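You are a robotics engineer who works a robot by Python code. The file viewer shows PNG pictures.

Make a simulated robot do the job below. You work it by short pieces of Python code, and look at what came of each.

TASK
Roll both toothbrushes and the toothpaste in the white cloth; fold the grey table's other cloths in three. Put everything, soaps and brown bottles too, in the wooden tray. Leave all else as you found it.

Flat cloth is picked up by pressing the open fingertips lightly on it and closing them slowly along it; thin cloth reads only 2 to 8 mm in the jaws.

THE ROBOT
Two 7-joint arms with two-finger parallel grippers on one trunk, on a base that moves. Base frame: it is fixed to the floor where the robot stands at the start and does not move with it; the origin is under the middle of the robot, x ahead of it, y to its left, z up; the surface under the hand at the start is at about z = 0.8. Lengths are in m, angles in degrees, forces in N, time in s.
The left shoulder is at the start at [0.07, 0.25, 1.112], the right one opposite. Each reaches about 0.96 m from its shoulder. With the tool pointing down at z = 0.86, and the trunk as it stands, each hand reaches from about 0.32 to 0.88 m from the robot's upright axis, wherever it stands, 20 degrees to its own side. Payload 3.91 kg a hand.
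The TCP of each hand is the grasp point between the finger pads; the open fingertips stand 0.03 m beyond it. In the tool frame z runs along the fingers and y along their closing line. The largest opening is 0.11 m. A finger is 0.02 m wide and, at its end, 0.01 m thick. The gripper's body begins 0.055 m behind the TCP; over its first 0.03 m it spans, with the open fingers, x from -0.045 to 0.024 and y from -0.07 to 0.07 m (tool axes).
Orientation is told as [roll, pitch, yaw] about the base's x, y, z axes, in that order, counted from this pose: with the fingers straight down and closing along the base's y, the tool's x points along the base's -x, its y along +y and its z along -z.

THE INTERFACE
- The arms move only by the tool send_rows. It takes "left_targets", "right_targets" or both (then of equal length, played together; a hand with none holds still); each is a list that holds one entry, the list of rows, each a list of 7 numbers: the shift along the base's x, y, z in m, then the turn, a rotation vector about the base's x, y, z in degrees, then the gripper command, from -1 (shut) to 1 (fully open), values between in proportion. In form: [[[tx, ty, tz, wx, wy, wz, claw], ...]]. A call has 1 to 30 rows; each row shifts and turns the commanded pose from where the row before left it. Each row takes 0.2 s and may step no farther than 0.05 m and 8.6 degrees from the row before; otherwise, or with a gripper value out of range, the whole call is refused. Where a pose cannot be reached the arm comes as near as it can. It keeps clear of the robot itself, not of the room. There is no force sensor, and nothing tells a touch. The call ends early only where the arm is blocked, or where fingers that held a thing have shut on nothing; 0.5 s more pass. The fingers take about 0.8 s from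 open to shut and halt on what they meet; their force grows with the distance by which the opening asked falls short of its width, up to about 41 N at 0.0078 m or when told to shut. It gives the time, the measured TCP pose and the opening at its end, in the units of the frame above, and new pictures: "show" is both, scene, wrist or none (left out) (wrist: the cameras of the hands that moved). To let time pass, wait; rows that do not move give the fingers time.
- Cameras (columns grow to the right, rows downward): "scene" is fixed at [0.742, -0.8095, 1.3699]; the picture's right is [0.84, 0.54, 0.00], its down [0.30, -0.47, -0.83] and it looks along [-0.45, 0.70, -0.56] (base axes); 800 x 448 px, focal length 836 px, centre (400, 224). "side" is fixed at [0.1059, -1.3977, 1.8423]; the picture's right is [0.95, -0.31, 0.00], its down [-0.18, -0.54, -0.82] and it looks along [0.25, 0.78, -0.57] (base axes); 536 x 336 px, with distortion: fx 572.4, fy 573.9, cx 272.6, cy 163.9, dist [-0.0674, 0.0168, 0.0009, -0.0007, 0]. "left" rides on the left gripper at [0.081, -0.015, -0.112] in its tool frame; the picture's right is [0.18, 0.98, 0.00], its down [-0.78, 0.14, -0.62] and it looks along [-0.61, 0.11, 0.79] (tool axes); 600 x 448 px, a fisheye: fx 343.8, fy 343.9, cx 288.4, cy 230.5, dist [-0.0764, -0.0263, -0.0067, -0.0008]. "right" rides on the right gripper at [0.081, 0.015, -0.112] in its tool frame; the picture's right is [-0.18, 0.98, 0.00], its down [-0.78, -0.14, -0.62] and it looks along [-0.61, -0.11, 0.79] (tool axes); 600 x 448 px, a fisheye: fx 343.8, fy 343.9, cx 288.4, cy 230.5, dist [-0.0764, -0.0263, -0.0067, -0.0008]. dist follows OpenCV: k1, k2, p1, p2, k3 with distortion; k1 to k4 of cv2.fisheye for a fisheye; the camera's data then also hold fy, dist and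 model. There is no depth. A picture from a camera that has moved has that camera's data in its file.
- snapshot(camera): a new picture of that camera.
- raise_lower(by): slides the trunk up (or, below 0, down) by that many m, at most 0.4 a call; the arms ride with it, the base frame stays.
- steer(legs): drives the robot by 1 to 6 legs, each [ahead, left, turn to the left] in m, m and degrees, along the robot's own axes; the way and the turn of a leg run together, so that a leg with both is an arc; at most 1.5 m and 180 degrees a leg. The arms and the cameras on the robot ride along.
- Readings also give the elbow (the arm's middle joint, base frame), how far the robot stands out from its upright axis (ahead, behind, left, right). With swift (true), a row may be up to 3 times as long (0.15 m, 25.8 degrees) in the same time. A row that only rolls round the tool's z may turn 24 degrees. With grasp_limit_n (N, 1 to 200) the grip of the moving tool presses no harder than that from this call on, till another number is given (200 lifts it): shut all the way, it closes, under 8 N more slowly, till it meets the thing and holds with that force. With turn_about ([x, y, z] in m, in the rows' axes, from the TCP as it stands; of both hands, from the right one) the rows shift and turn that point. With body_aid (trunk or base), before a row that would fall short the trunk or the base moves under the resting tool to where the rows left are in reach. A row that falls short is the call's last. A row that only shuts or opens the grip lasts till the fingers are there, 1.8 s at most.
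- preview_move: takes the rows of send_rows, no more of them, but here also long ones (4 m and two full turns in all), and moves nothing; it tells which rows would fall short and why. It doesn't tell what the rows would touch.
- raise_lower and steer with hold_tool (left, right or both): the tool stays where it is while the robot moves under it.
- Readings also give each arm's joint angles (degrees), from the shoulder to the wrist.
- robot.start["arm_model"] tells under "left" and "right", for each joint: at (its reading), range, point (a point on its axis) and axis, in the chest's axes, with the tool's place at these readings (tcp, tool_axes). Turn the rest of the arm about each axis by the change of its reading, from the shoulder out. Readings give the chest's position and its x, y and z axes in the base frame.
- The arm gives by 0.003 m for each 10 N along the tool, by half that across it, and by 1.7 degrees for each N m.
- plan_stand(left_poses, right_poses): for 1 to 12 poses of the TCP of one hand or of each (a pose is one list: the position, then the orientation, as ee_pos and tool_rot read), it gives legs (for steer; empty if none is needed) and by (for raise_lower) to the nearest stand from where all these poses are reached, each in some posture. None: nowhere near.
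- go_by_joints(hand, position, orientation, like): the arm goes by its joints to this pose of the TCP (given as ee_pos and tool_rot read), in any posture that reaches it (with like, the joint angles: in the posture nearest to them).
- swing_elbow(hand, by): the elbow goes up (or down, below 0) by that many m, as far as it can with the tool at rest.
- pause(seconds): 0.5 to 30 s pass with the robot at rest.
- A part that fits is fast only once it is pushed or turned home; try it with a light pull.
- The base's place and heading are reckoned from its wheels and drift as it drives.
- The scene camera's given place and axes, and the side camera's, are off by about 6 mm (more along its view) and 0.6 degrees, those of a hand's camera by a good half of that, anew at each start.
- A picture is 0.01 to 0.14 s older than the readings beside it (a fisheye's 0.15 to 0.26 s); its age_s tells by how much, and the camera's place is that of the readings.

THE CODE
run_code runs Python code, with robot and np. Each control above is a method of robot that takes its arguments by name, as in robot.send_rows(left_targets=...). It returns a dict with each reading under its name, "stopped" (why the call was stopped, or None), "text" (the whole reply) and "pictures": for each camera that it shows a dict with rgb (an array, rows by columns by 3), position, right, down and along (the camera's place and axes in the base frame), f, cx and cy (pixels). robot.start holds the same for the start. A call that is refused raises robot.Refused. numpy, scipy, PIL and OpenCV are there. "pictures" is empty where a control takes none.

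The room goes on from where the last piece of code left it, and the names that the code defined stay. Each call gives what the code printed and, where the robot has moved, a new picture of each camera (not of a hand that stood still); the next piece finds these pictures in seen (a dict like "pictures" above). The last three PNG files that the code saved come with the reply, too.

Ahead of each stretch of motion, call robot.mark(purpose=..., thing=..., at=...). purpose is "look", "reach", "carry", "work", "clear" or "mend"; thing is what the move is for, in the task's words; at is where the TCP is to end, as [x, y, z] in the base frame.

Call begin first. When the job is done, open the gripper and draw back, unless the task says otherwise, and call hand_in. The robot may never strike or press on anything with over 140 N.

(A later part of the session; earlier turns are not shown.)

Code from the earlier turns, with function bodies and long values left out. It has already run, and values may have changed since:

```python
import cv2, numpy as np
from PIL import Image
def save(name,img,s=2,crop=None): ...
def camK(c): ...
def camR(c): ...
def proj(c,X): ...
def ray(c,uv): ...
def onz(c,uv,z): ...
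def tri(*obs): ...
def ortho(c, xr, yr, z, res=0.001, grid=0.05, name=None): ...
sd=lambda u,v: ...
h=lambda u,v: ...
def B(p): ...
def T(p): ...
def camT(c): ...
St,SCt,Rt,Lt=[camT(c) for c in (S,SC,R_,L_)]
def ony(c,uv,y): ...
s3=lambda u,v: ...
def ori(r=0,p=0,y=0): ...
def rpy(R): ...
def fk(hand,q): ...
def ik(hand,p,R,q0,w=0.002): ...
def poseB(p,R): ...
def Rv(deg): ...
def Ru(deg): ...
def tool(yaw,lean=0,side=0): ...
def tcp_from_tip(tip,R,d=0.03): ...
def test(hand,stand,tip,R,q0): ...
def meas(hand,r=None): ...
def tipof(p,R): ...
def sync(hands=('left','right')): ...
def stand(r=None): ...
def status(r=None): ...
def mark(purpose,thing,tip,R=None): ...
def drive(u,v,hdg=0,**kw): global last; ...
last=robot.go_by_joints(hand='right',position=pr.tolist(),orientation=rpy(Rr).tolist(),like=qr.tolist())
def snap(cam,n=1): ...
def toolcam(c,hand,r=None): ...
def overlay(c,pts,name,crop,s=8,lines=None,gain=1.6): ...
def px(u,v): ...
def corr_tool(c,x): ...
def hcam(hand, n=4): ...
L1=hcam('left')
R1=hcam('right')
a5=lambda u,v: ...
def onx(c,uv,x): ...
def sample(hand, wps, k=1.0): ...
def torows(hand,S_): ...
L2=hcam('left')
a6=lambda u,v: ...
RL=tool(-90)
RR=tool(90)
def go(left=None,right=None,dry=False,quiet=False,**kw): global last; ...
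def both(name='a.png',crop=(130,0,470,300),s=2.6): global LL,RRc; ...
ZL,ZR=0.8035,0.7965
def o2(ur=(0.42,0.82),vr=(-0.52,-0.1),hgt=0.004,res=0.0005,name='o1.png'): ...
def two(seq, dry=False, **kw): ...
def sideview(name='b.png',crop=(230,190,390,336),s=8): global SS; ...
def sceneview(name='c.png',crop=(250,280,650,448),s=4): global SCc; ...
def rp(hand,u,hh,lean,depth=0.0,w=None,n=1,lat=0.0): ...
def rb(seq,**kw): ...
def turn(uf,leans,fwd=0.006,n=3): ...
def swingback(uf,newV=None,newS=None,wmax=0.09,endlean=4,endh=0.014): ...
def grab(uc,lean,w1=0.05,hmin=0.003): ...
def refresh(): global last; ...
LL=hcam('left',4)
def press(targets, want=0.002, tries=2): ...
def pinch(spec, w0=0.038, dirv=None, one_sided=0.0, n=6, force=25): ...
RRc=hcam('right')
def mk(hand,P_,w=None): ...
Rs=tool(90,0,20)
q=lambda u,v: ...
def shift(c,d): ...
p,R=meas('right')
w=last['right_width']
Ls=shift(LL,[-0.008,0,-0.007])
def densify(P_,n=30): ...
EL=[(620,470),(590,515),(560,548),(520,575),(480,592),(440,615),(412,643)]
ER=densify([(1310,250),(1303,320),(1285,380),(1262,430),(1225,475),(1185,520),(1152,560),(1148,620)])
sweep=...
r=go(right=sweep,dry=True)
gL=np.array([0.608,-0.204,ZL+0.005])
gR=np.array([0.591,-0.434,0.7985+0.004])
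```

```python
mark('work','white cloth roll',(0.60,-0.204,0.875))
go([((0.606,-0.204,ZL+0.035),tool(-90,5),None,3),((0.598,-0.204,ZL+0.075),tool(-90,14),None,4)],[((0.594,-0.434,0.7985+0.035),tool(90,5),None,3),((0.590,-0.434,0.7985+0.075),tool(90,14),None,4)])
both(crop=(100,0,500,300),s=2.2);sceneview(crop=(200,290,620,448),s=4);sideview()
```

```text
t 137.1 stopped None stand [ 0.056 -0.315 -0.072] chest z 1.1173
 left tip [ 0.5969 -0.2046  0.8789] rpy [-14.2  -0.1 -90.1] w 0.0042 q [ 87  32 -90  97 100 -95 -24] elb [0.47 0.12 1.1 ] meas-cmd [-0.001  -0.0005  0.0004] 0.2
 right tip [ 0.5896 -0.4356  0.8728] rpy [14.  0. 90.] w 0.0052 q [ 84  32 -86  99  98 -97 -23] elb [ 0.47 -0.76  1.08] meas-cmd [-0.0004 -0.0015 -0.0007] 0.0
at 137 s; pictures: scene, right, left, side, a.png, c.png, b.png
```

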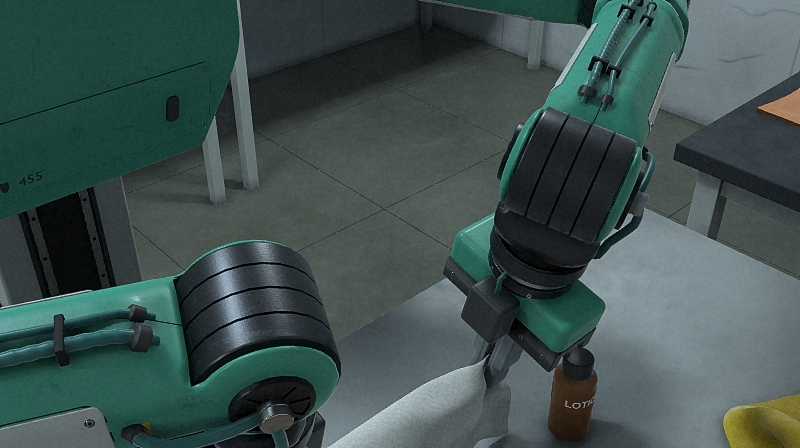

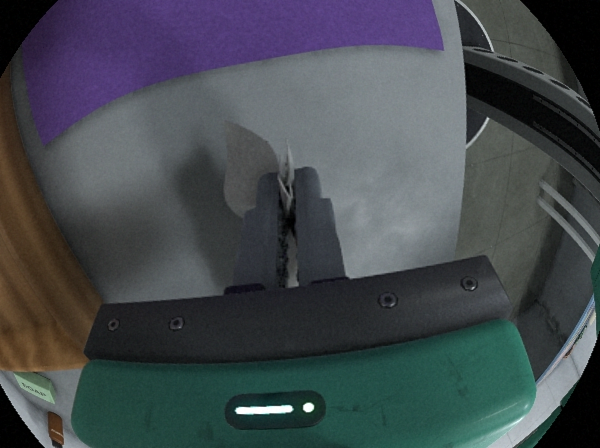

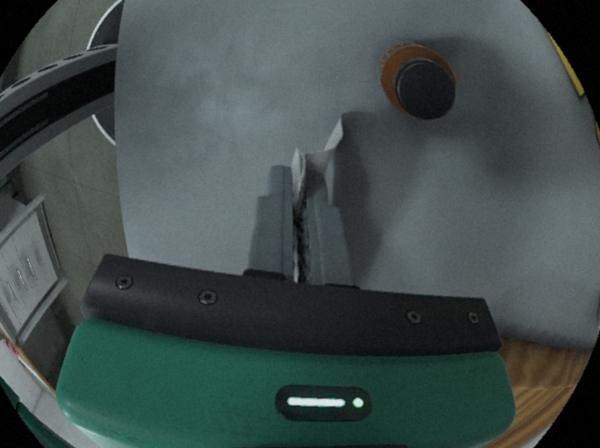

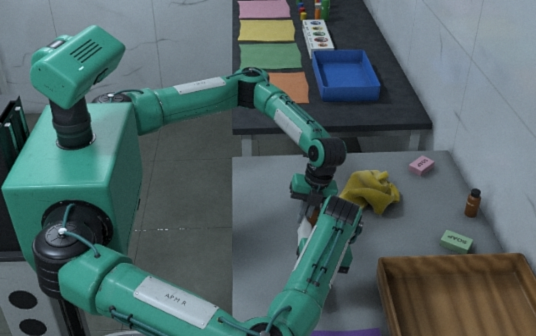

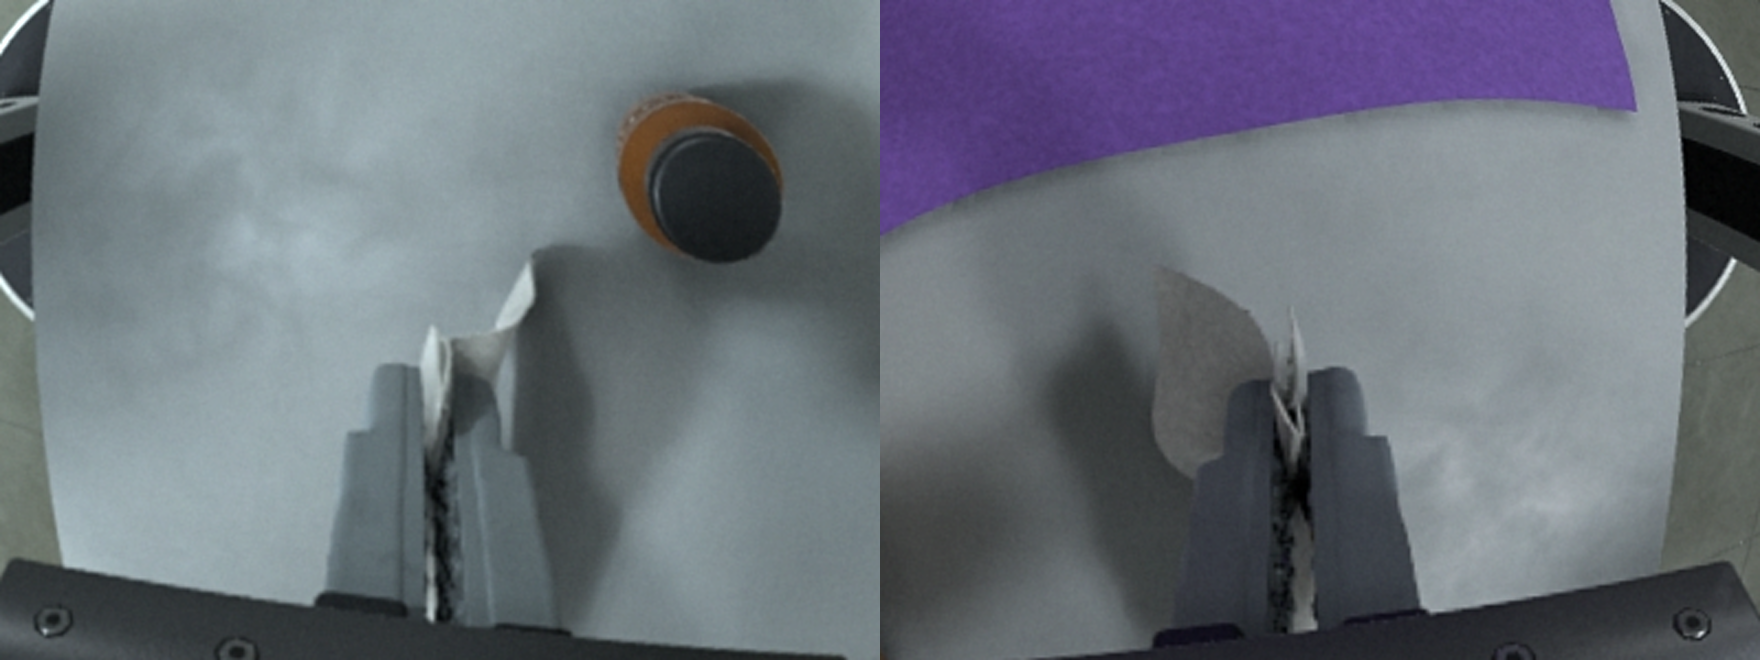

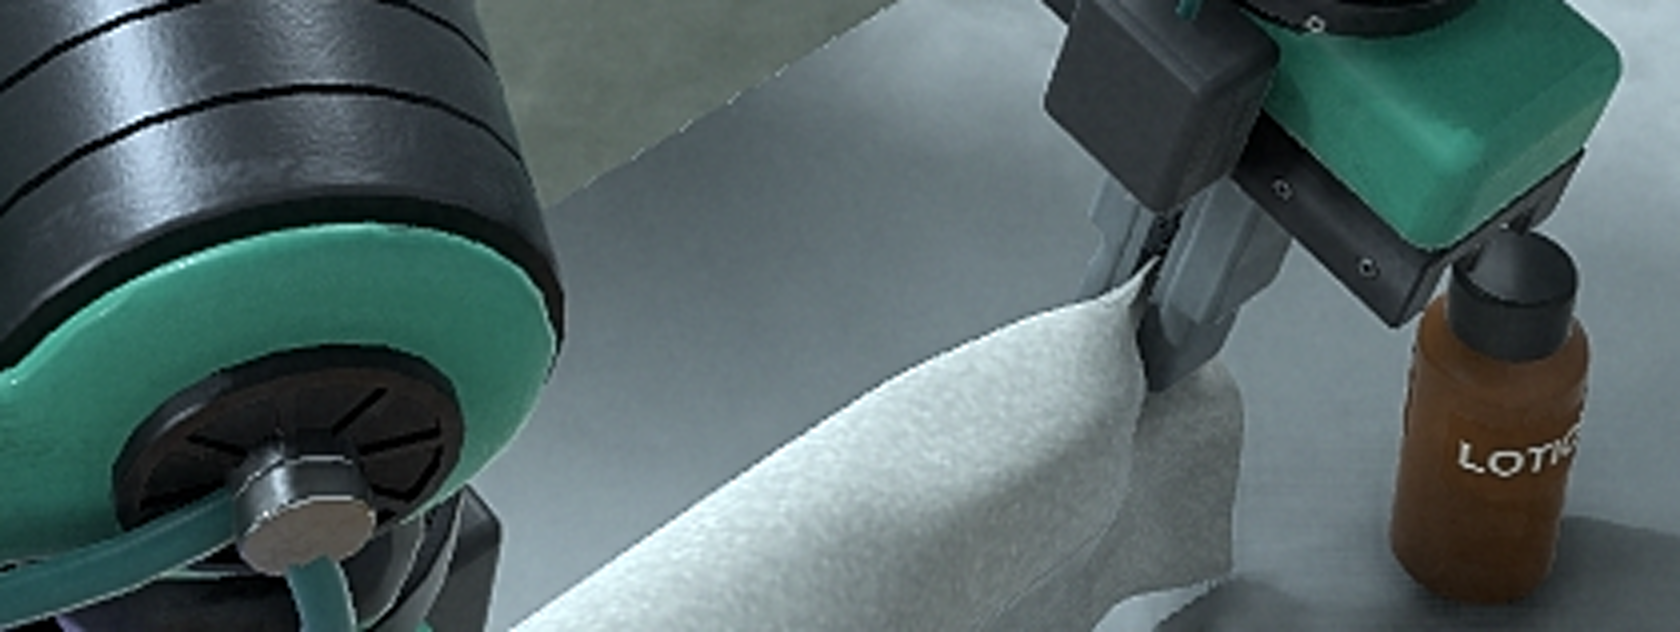

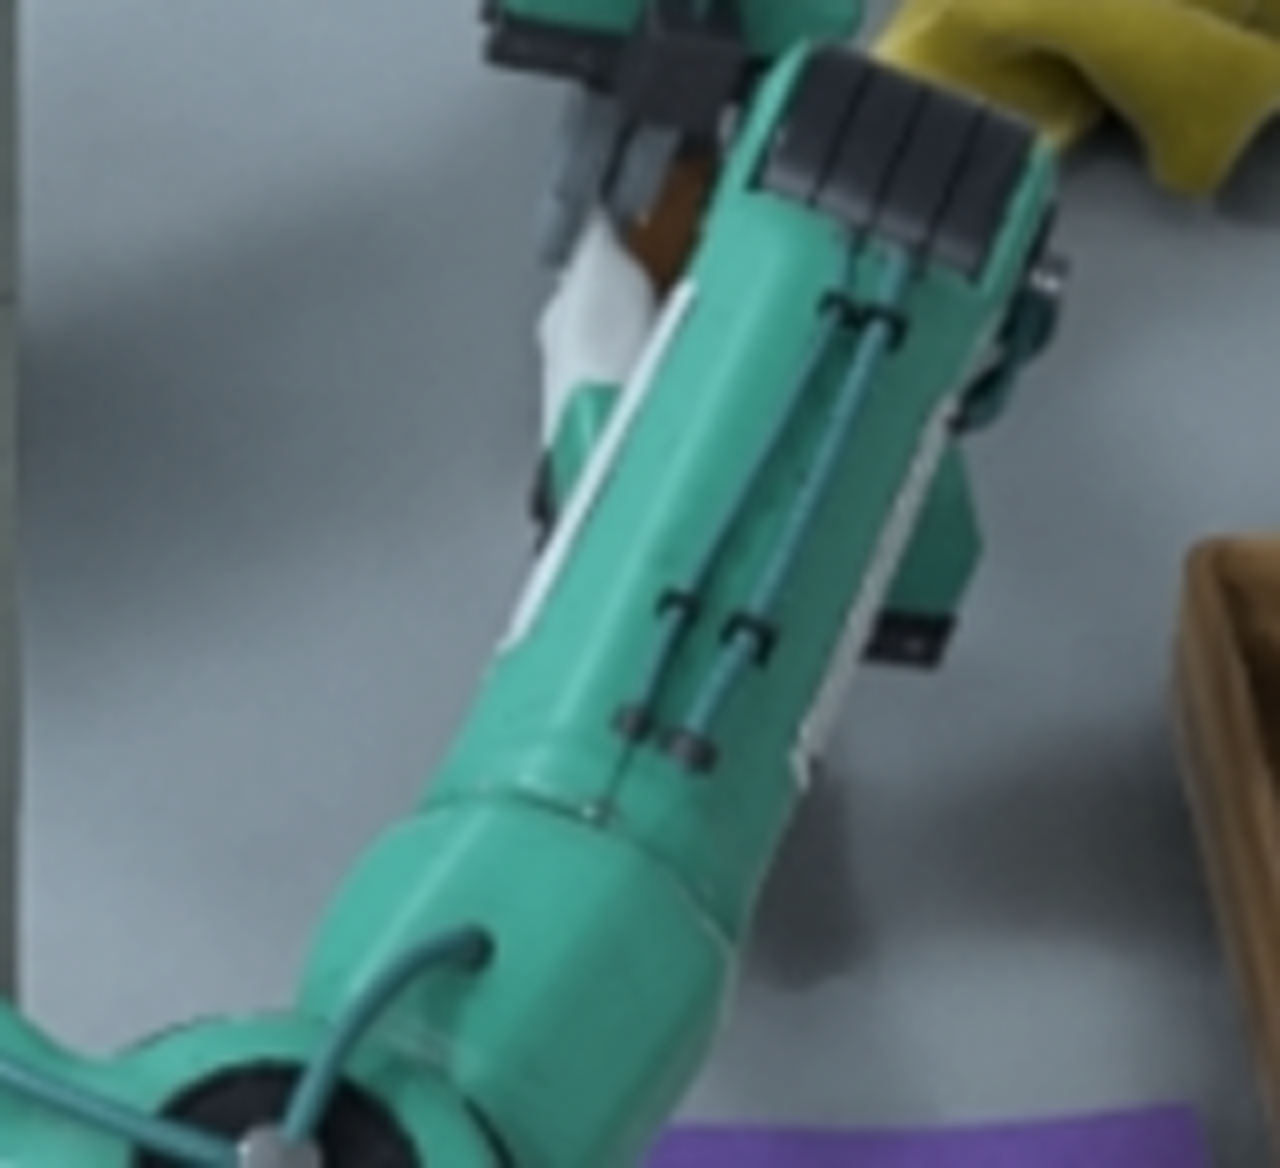

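```python
ZR=0.7980
Lp=[(0.585,-0.204,0.066,28,3),(0.607,-0.204,0.046,32,3),(0.635,-0.204,0.030,28,3),(0.662,-0.204,0.019,18,3)]
Rp=[(0.577,-0.434,0.060,28,3),(0.599,-0.434,0.039,32,3),(0.627,-0.434,0.026,28,3),(0.654,-0.434,0.018,18,3)]
r=go(mk('left',Lp),mk('right',Rp),dry=True)
if 'every row' in r['text']:
    mark('work','white cloth roll',(0.662,-0.204,0.822))
    go(mk('left',Lp),mk('right',Rp))
    both(crop=(100,0,500,300),s=2.2);sideview()
```

```text
12 rows: every row is in reach
t 140.3 stopped None stand [ 0.056 -0.315 -0.072] chest z 1.1158
 left tip [ 0.6611 -0.2046  0.8238] rpy [-17.9  -0.1 -90. ] w 0.0042 q [ 83  25 -91  79  99 -95 -36] elb [0.49 0.08 1.07] meas-cmd [-0.001  -0.0006  0.0013] 0.1
 right tip [ 0.6535 -0.4352  0.816 ] rpy [17.8 -0.1 90. ] w 0.0052 q [ 81  26 -89  80  97 -96 -35] elb [ 0.49 -0.72  1.06] meas-cmd [-0.0006 -0.0013  0.0001] 0.2
at 140 s; pictures: scene, right, left, side, a.png, b.png
```

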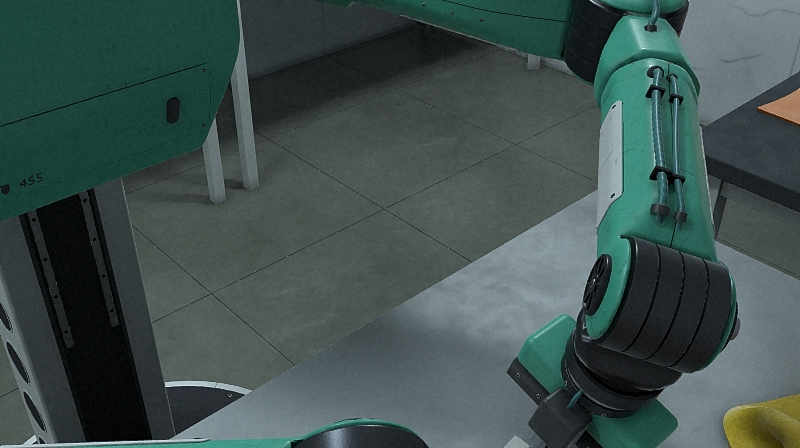

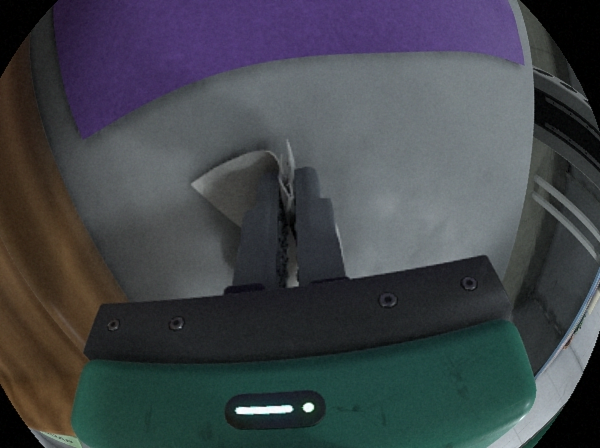

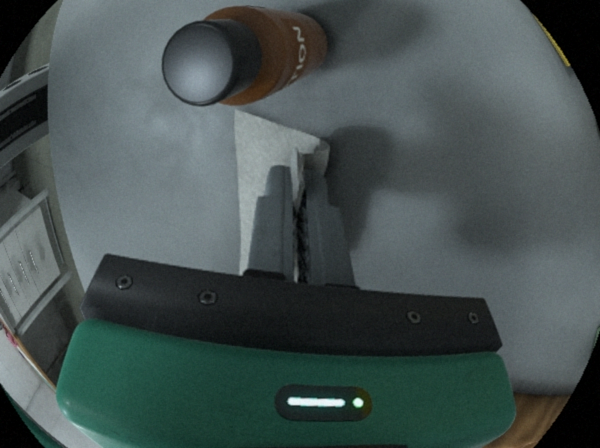

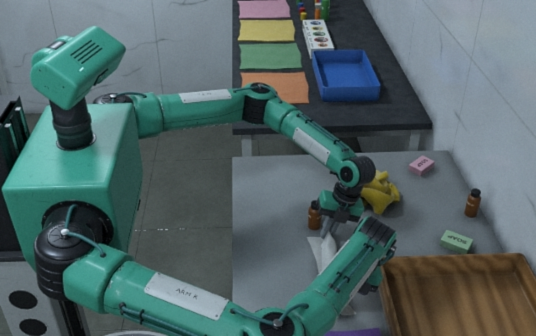

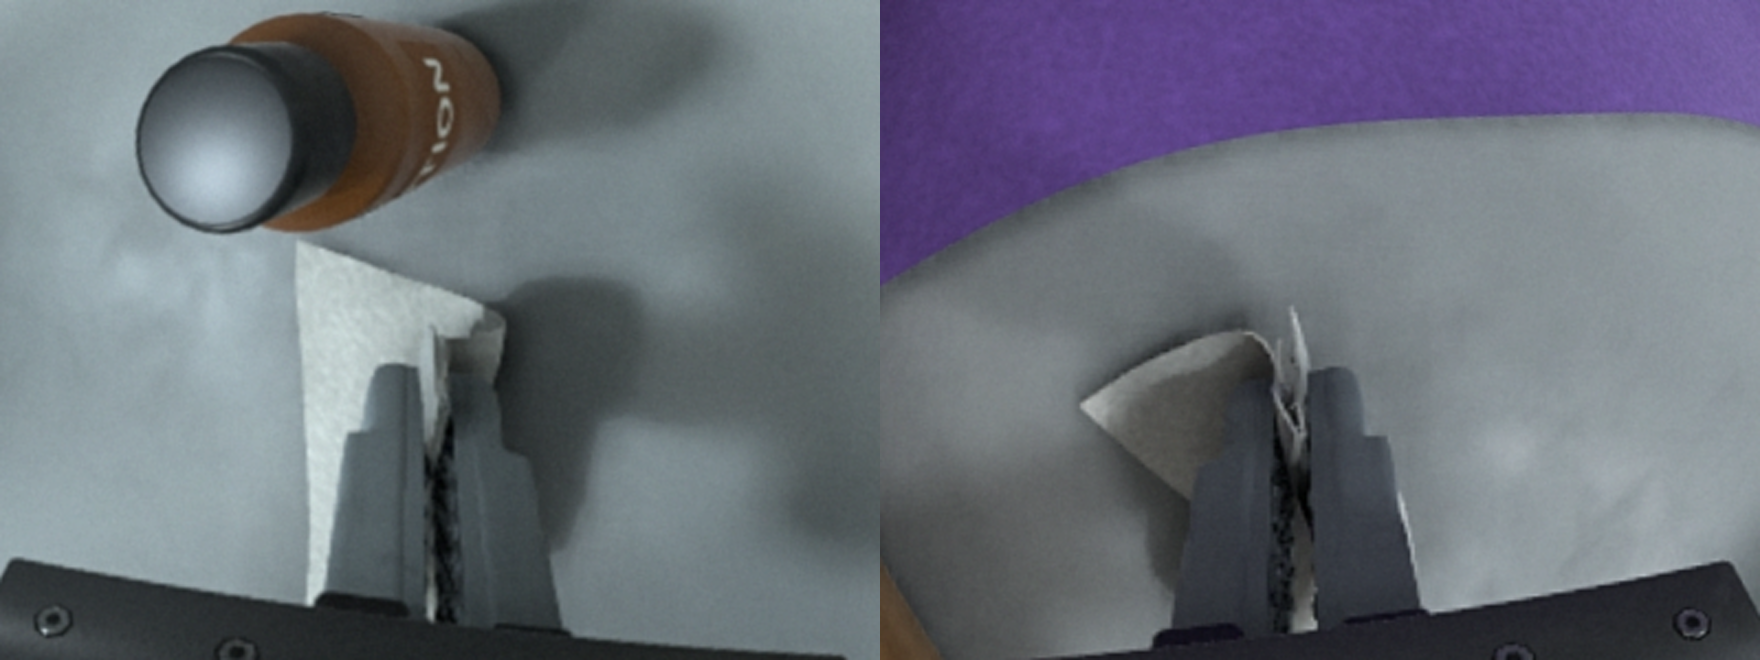

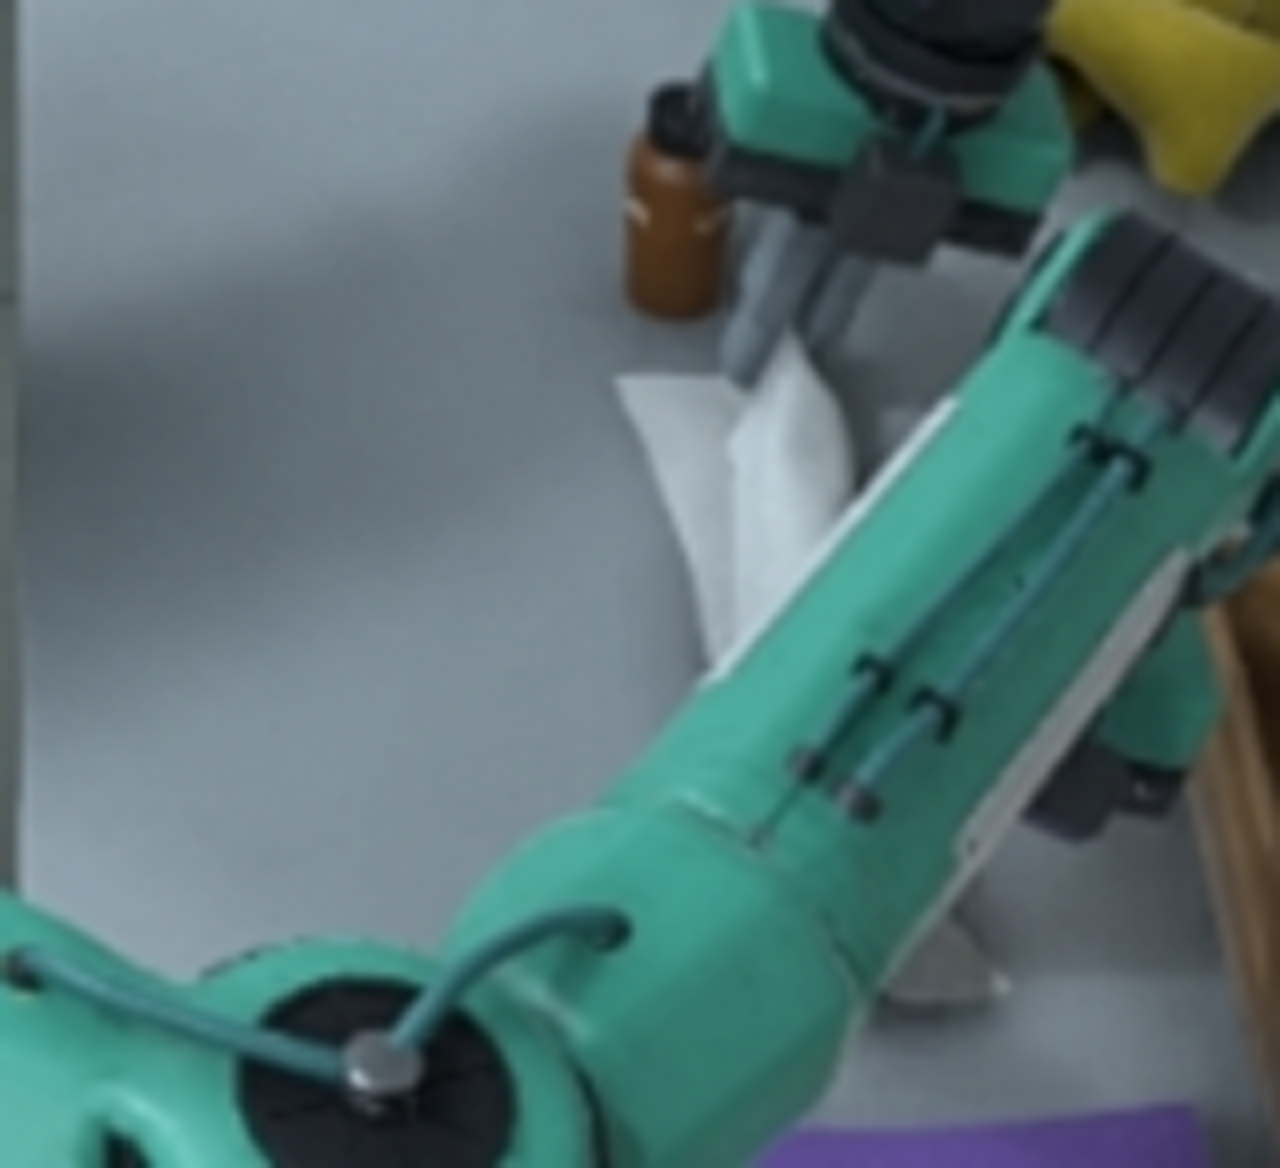

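```python
Rp=[(0.640,-0.434,0.040,36,3),(0.625,-0.434,0.042,50,3),(0.634,-0.434,0.026,50,3),(0.652,-0.434,0.017,34,3),(0.670,-0.434,0.012,12,3)]
Lp=[(0.662,-0.206,0.020,22,6),(0.666,-0.206,0.018,22,3),(0.678,-0.205,0.012,8,6)]
r=go(mk('left',Lp),mk('right',Rp),dry=True)
if 'every row' in r['text']:
    mark('work','white cloth roll',(0.67,-0.434,0.81))
    go(mk('left',Lp),mk('right',Rp))
    both(crop=(100,0,500,300),s=2.2);sideview()
```

```text
19 rows: every row is in reach
t 144.5 stopped None stand [ 0.056 -0.315 -0.072] chest z 1.1147
 left tip [ 0.6773 -0.2051  0.8161] rpy [ -8.   0. -90.] w 0.0042 q [ 84  27 -92  84  92 -88 -33] elb [0.49 0.09 1.08] meas-cmd [-0.0007 -0.0001  0.0006] 0.0
 right tip [ 0.669  -0.4347  0.8093] rpy [11.8 -0.1 90. ] w 0.0052 q [  91   26 -104   82  102  -83  -36] elb [ 0.49 -0.72  1.11] meas-cmd [-0.0012 -0.0008 -0.0006] 0.2
at 145 s; pictures: scene, right, left, side, a.png, b.png
```

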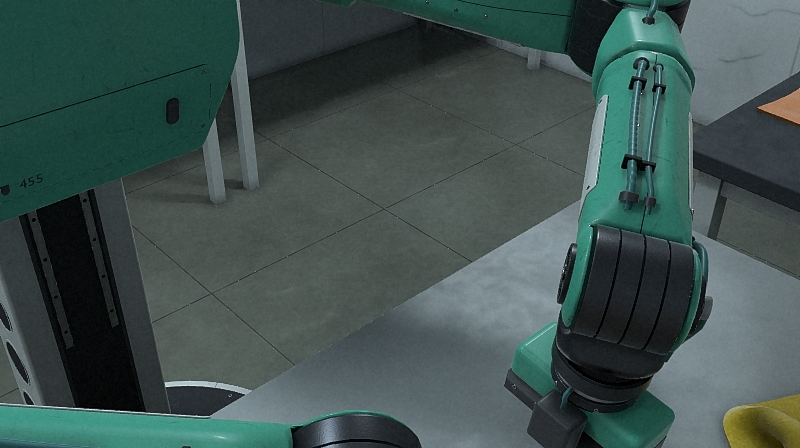

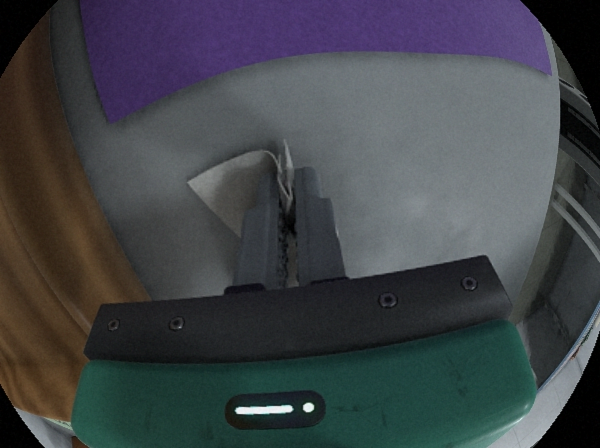

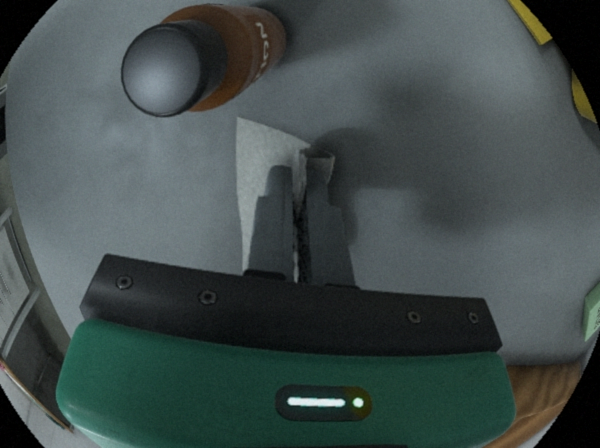

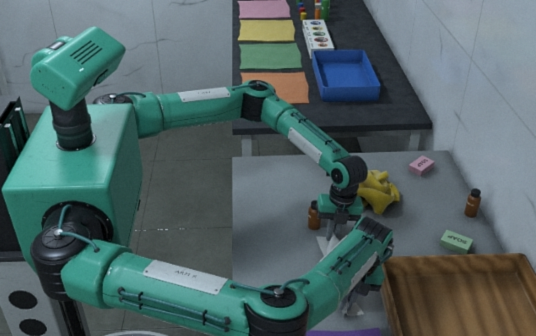

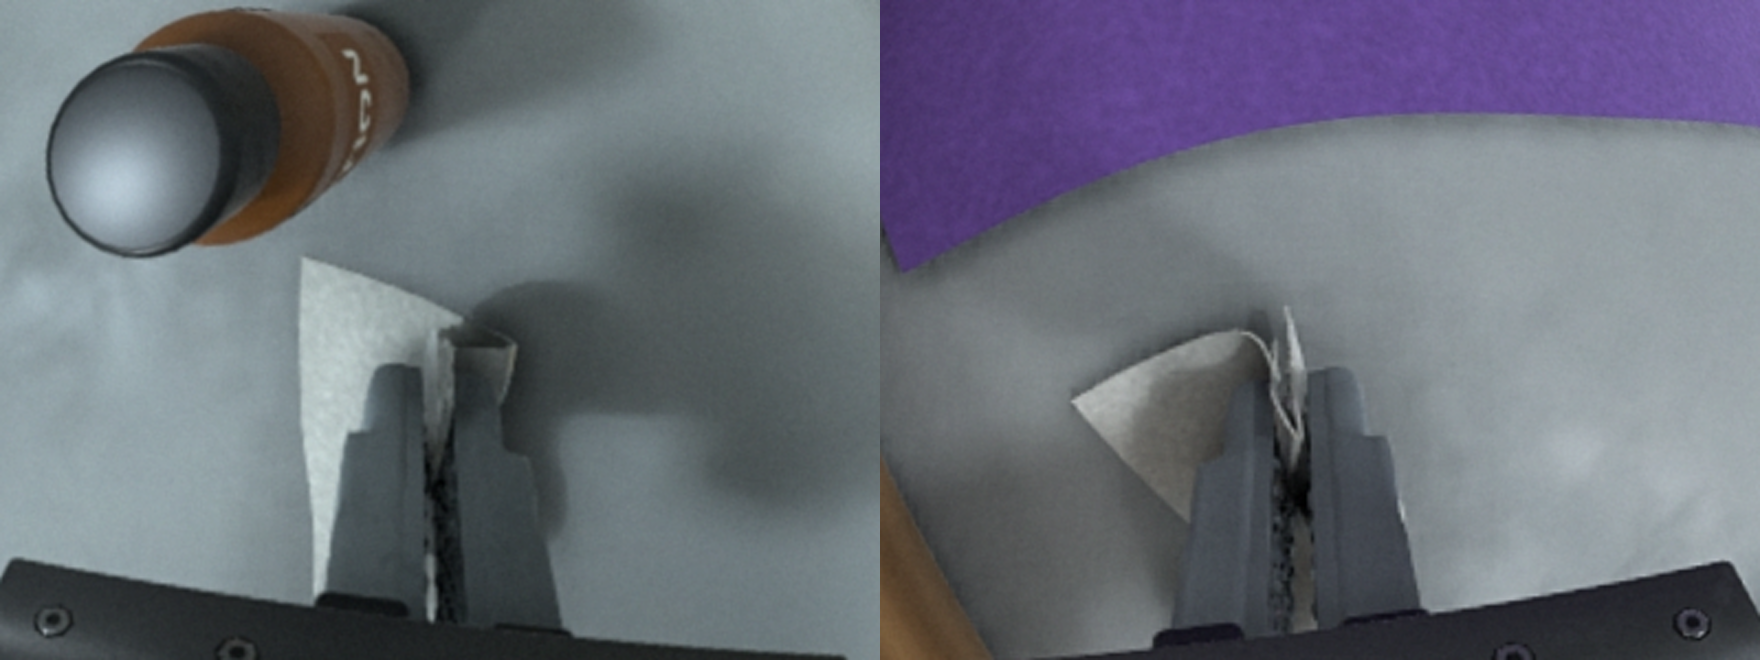

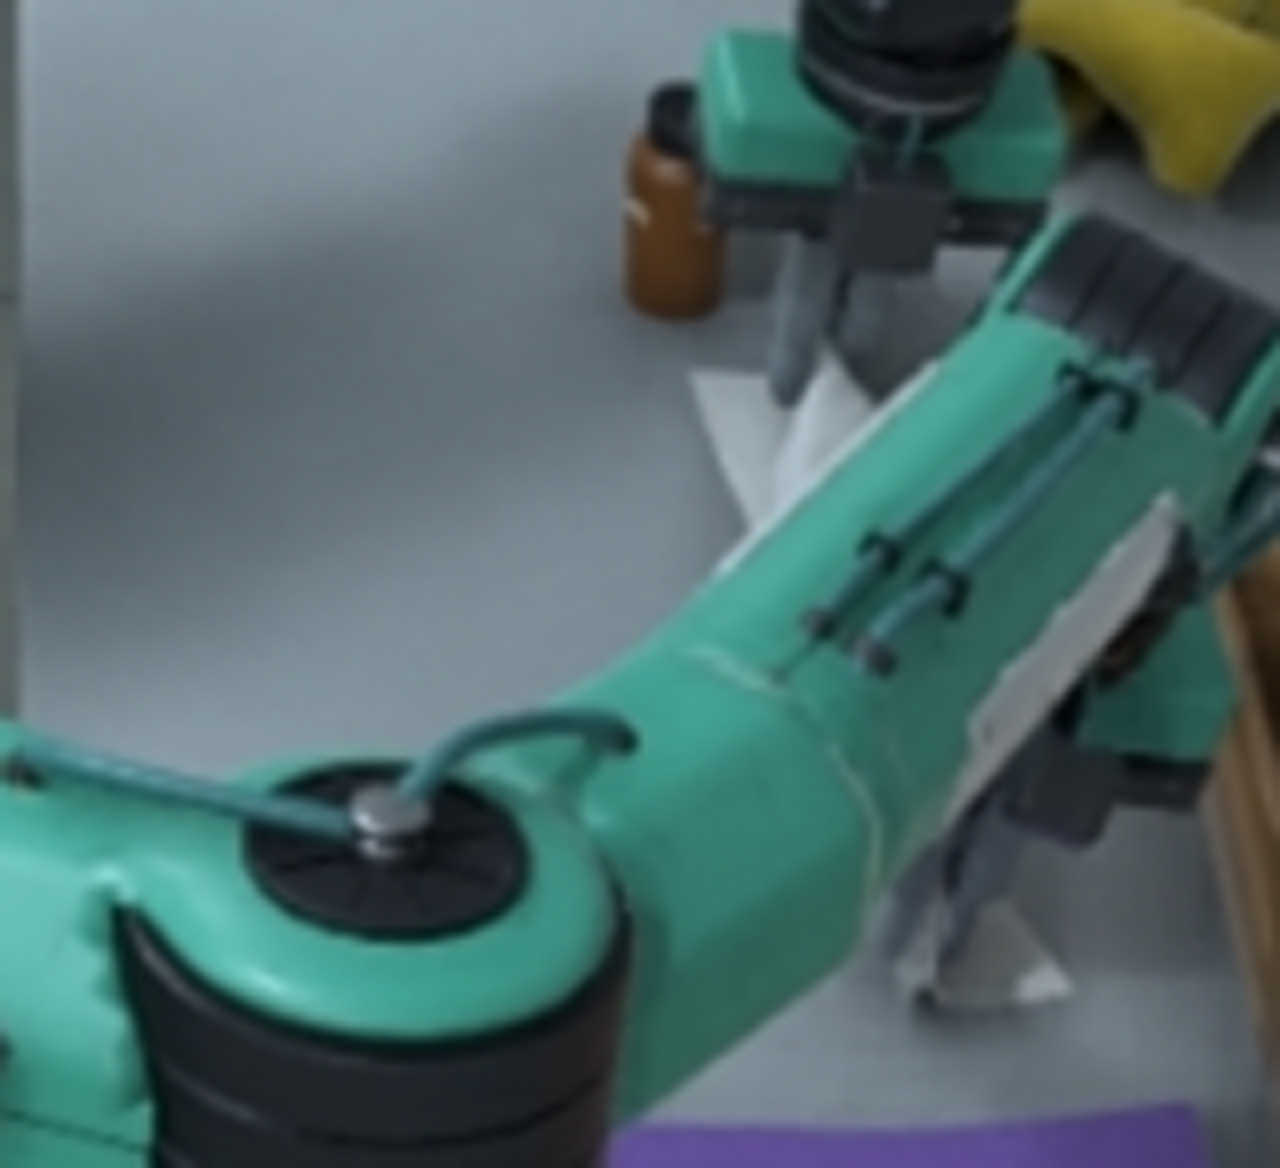

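```python
mark('clear','white cloth roll',(0.68,-0.204,0.91))
go([((0.681,-0.205,ZL+0.008),tool(-90,3),None,2),(None,None,0.05,5),((0.681,-0.205,ZL+0.05),RL,0.065,3),((0.675,-0.205,ZL+0.11),RL,0.07,3)],
   [((0.673,-0.434,ZR+0.009),tool(90,3),None,2),(None,None,0.05,5),((0.673,-0.434,ZR+0.05),RR,0.065,3),((0.667,-0.434,ZR+0.11),RR,0.07,3)])
both(crop=(130,0,470,300),s=2.6);o2((0.58,0.80),(-0.49,-0.13),hgt=0.012,res=0.0004);sideview()
```

```text
t 162.7 stopped None stand [ 0.056 -0.315 -0.072] chest z 1.1194
 left tip [ 0.6743 -0.205   0.9133] rpy [ -0.2   0.1 -90. ] w 0.0710 q [ 91  30 -89  92  91 -92 -28] elb [0.48 0.11 1.13] meas-cmd [-0.0006 -0.0001 -0.0002] 0.2
 right tip [ 0.6664 -0.4353  0.9071] rpy [ 0.2  0.  90.1] w 0.0684 q [ 100   30 -102   94   98  -83  -28] elb [ 0.47 -0.75  1.18] meas-cmd [-0.0004 -0.0013 -0.0009] 0.2
at 163 s; pictures: scene, right, left, side, a.png, o1.png, b.png
```

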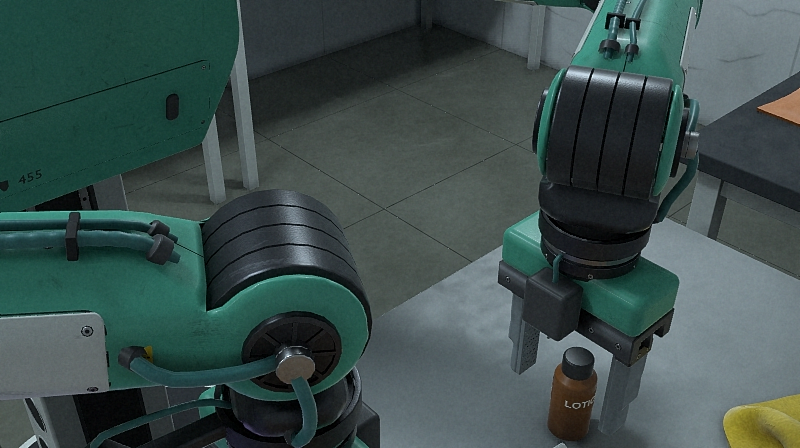

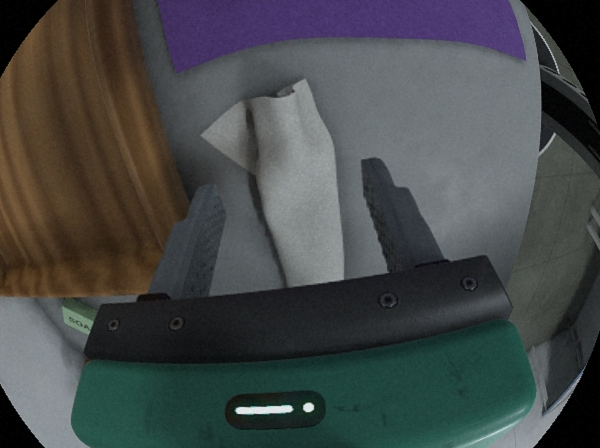

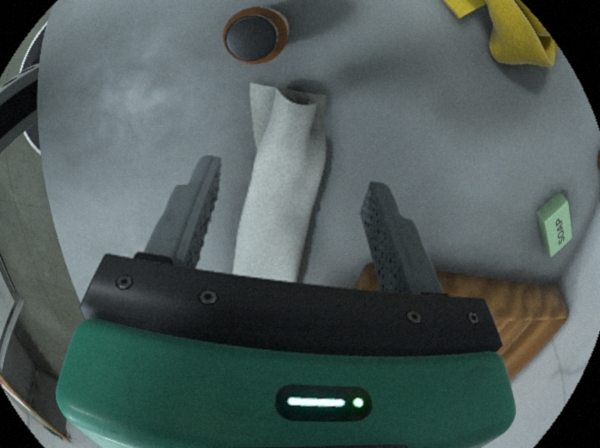

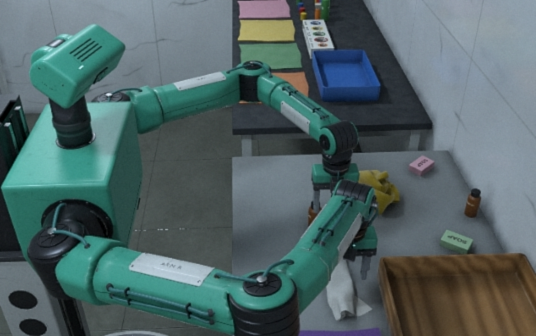

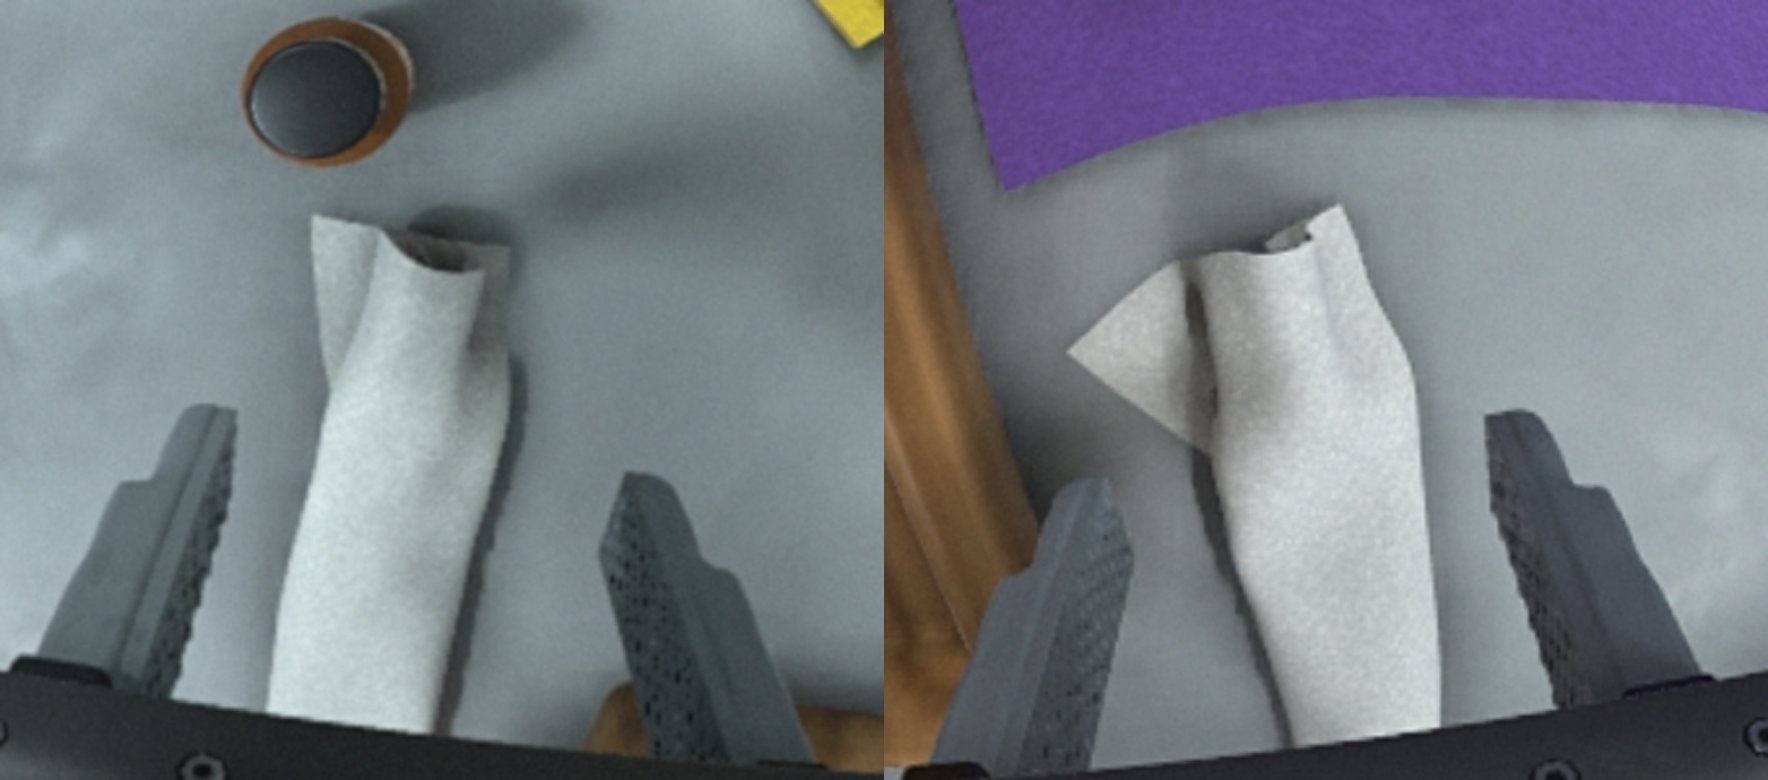

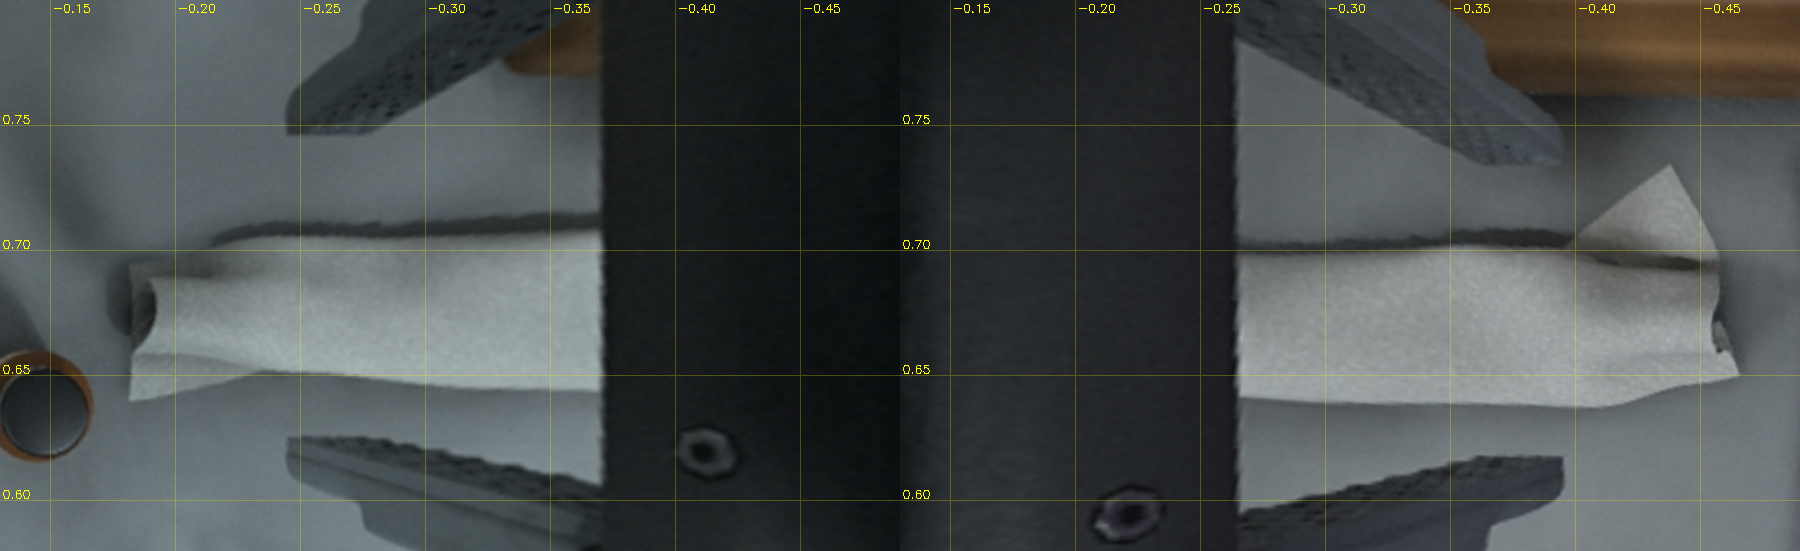

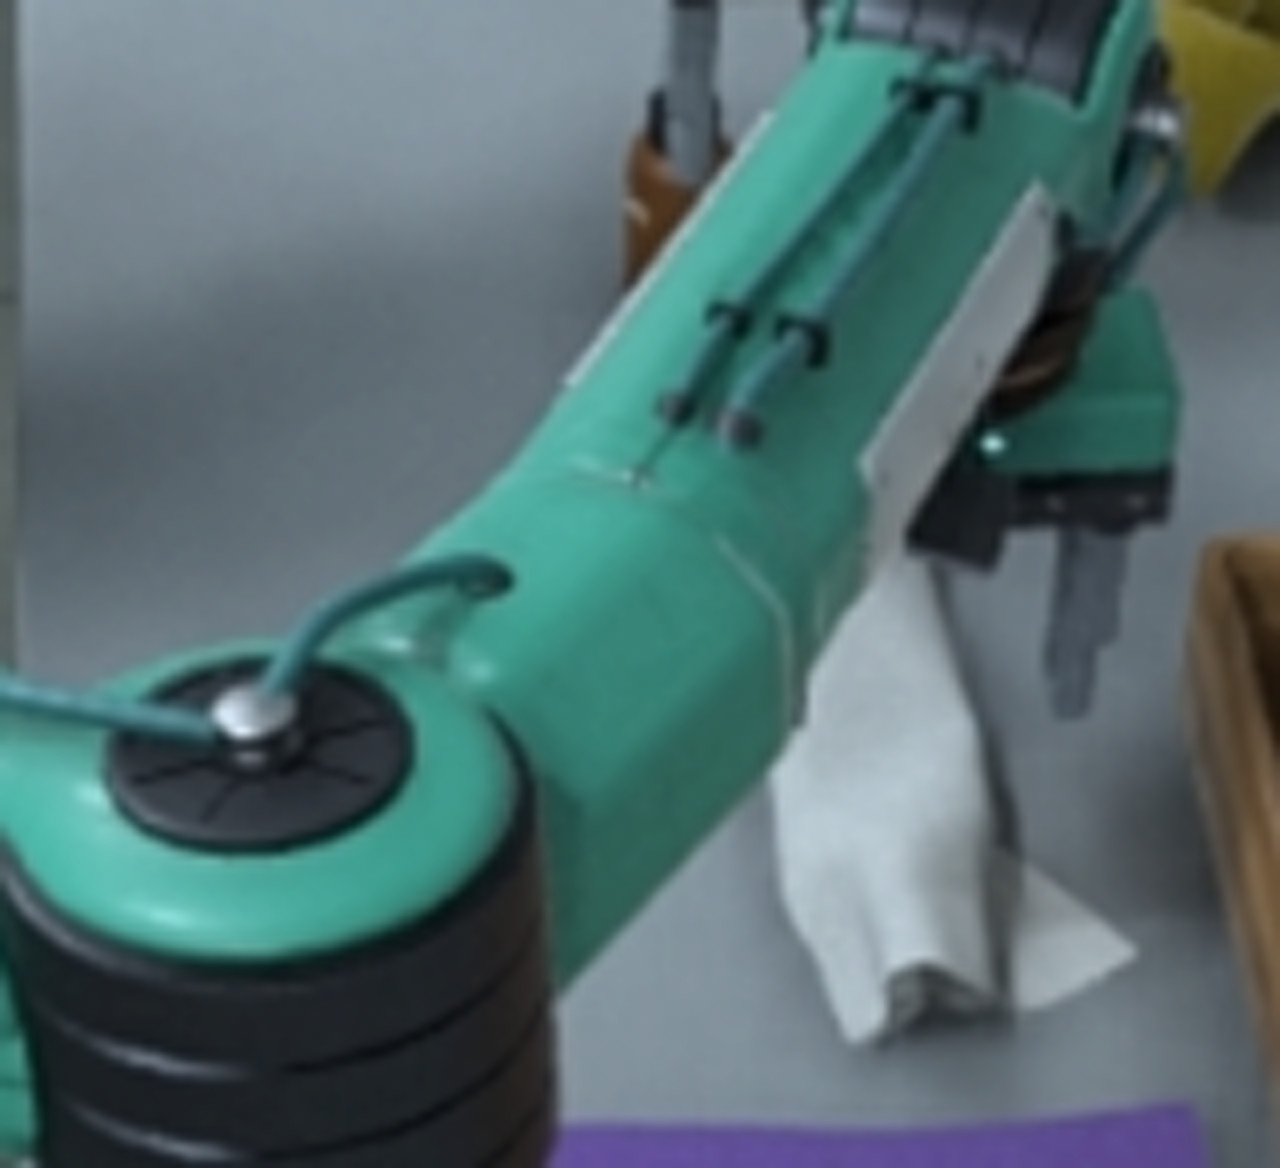

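```python
a=overlay(L1,[],None,(85,10,275,235),5,gain=1.9);b=overlay(R1,[],None,(290,200,460,300),5,gain=1.9)
b2=overlay(St,[],None,(330,160,410,220),10,gain=1.4)
Image.fromarray(a).save('a.png')
pad=lambda im,w:np.pad(im,((0,0),(0,w-im.shape[1]),(0,0)))
Image.fromarray(np.vstack([pad(b,850),pad(b2,850)])).save('b.png')
a=overlay(L2,[],None,(0,60,90,320),4,gain=2.0);b=overlay(LL,[],None,(420,0,580,80),6,gain=1.6)
Image.fromarray(np.hstack([a,np.pad(b,((0,a.shape[0]-b.shape[0]),(0,0),(0,0)))])).save('c.png')
```

```text
at 163 s; pictures: a.png, b.png, c.png
```

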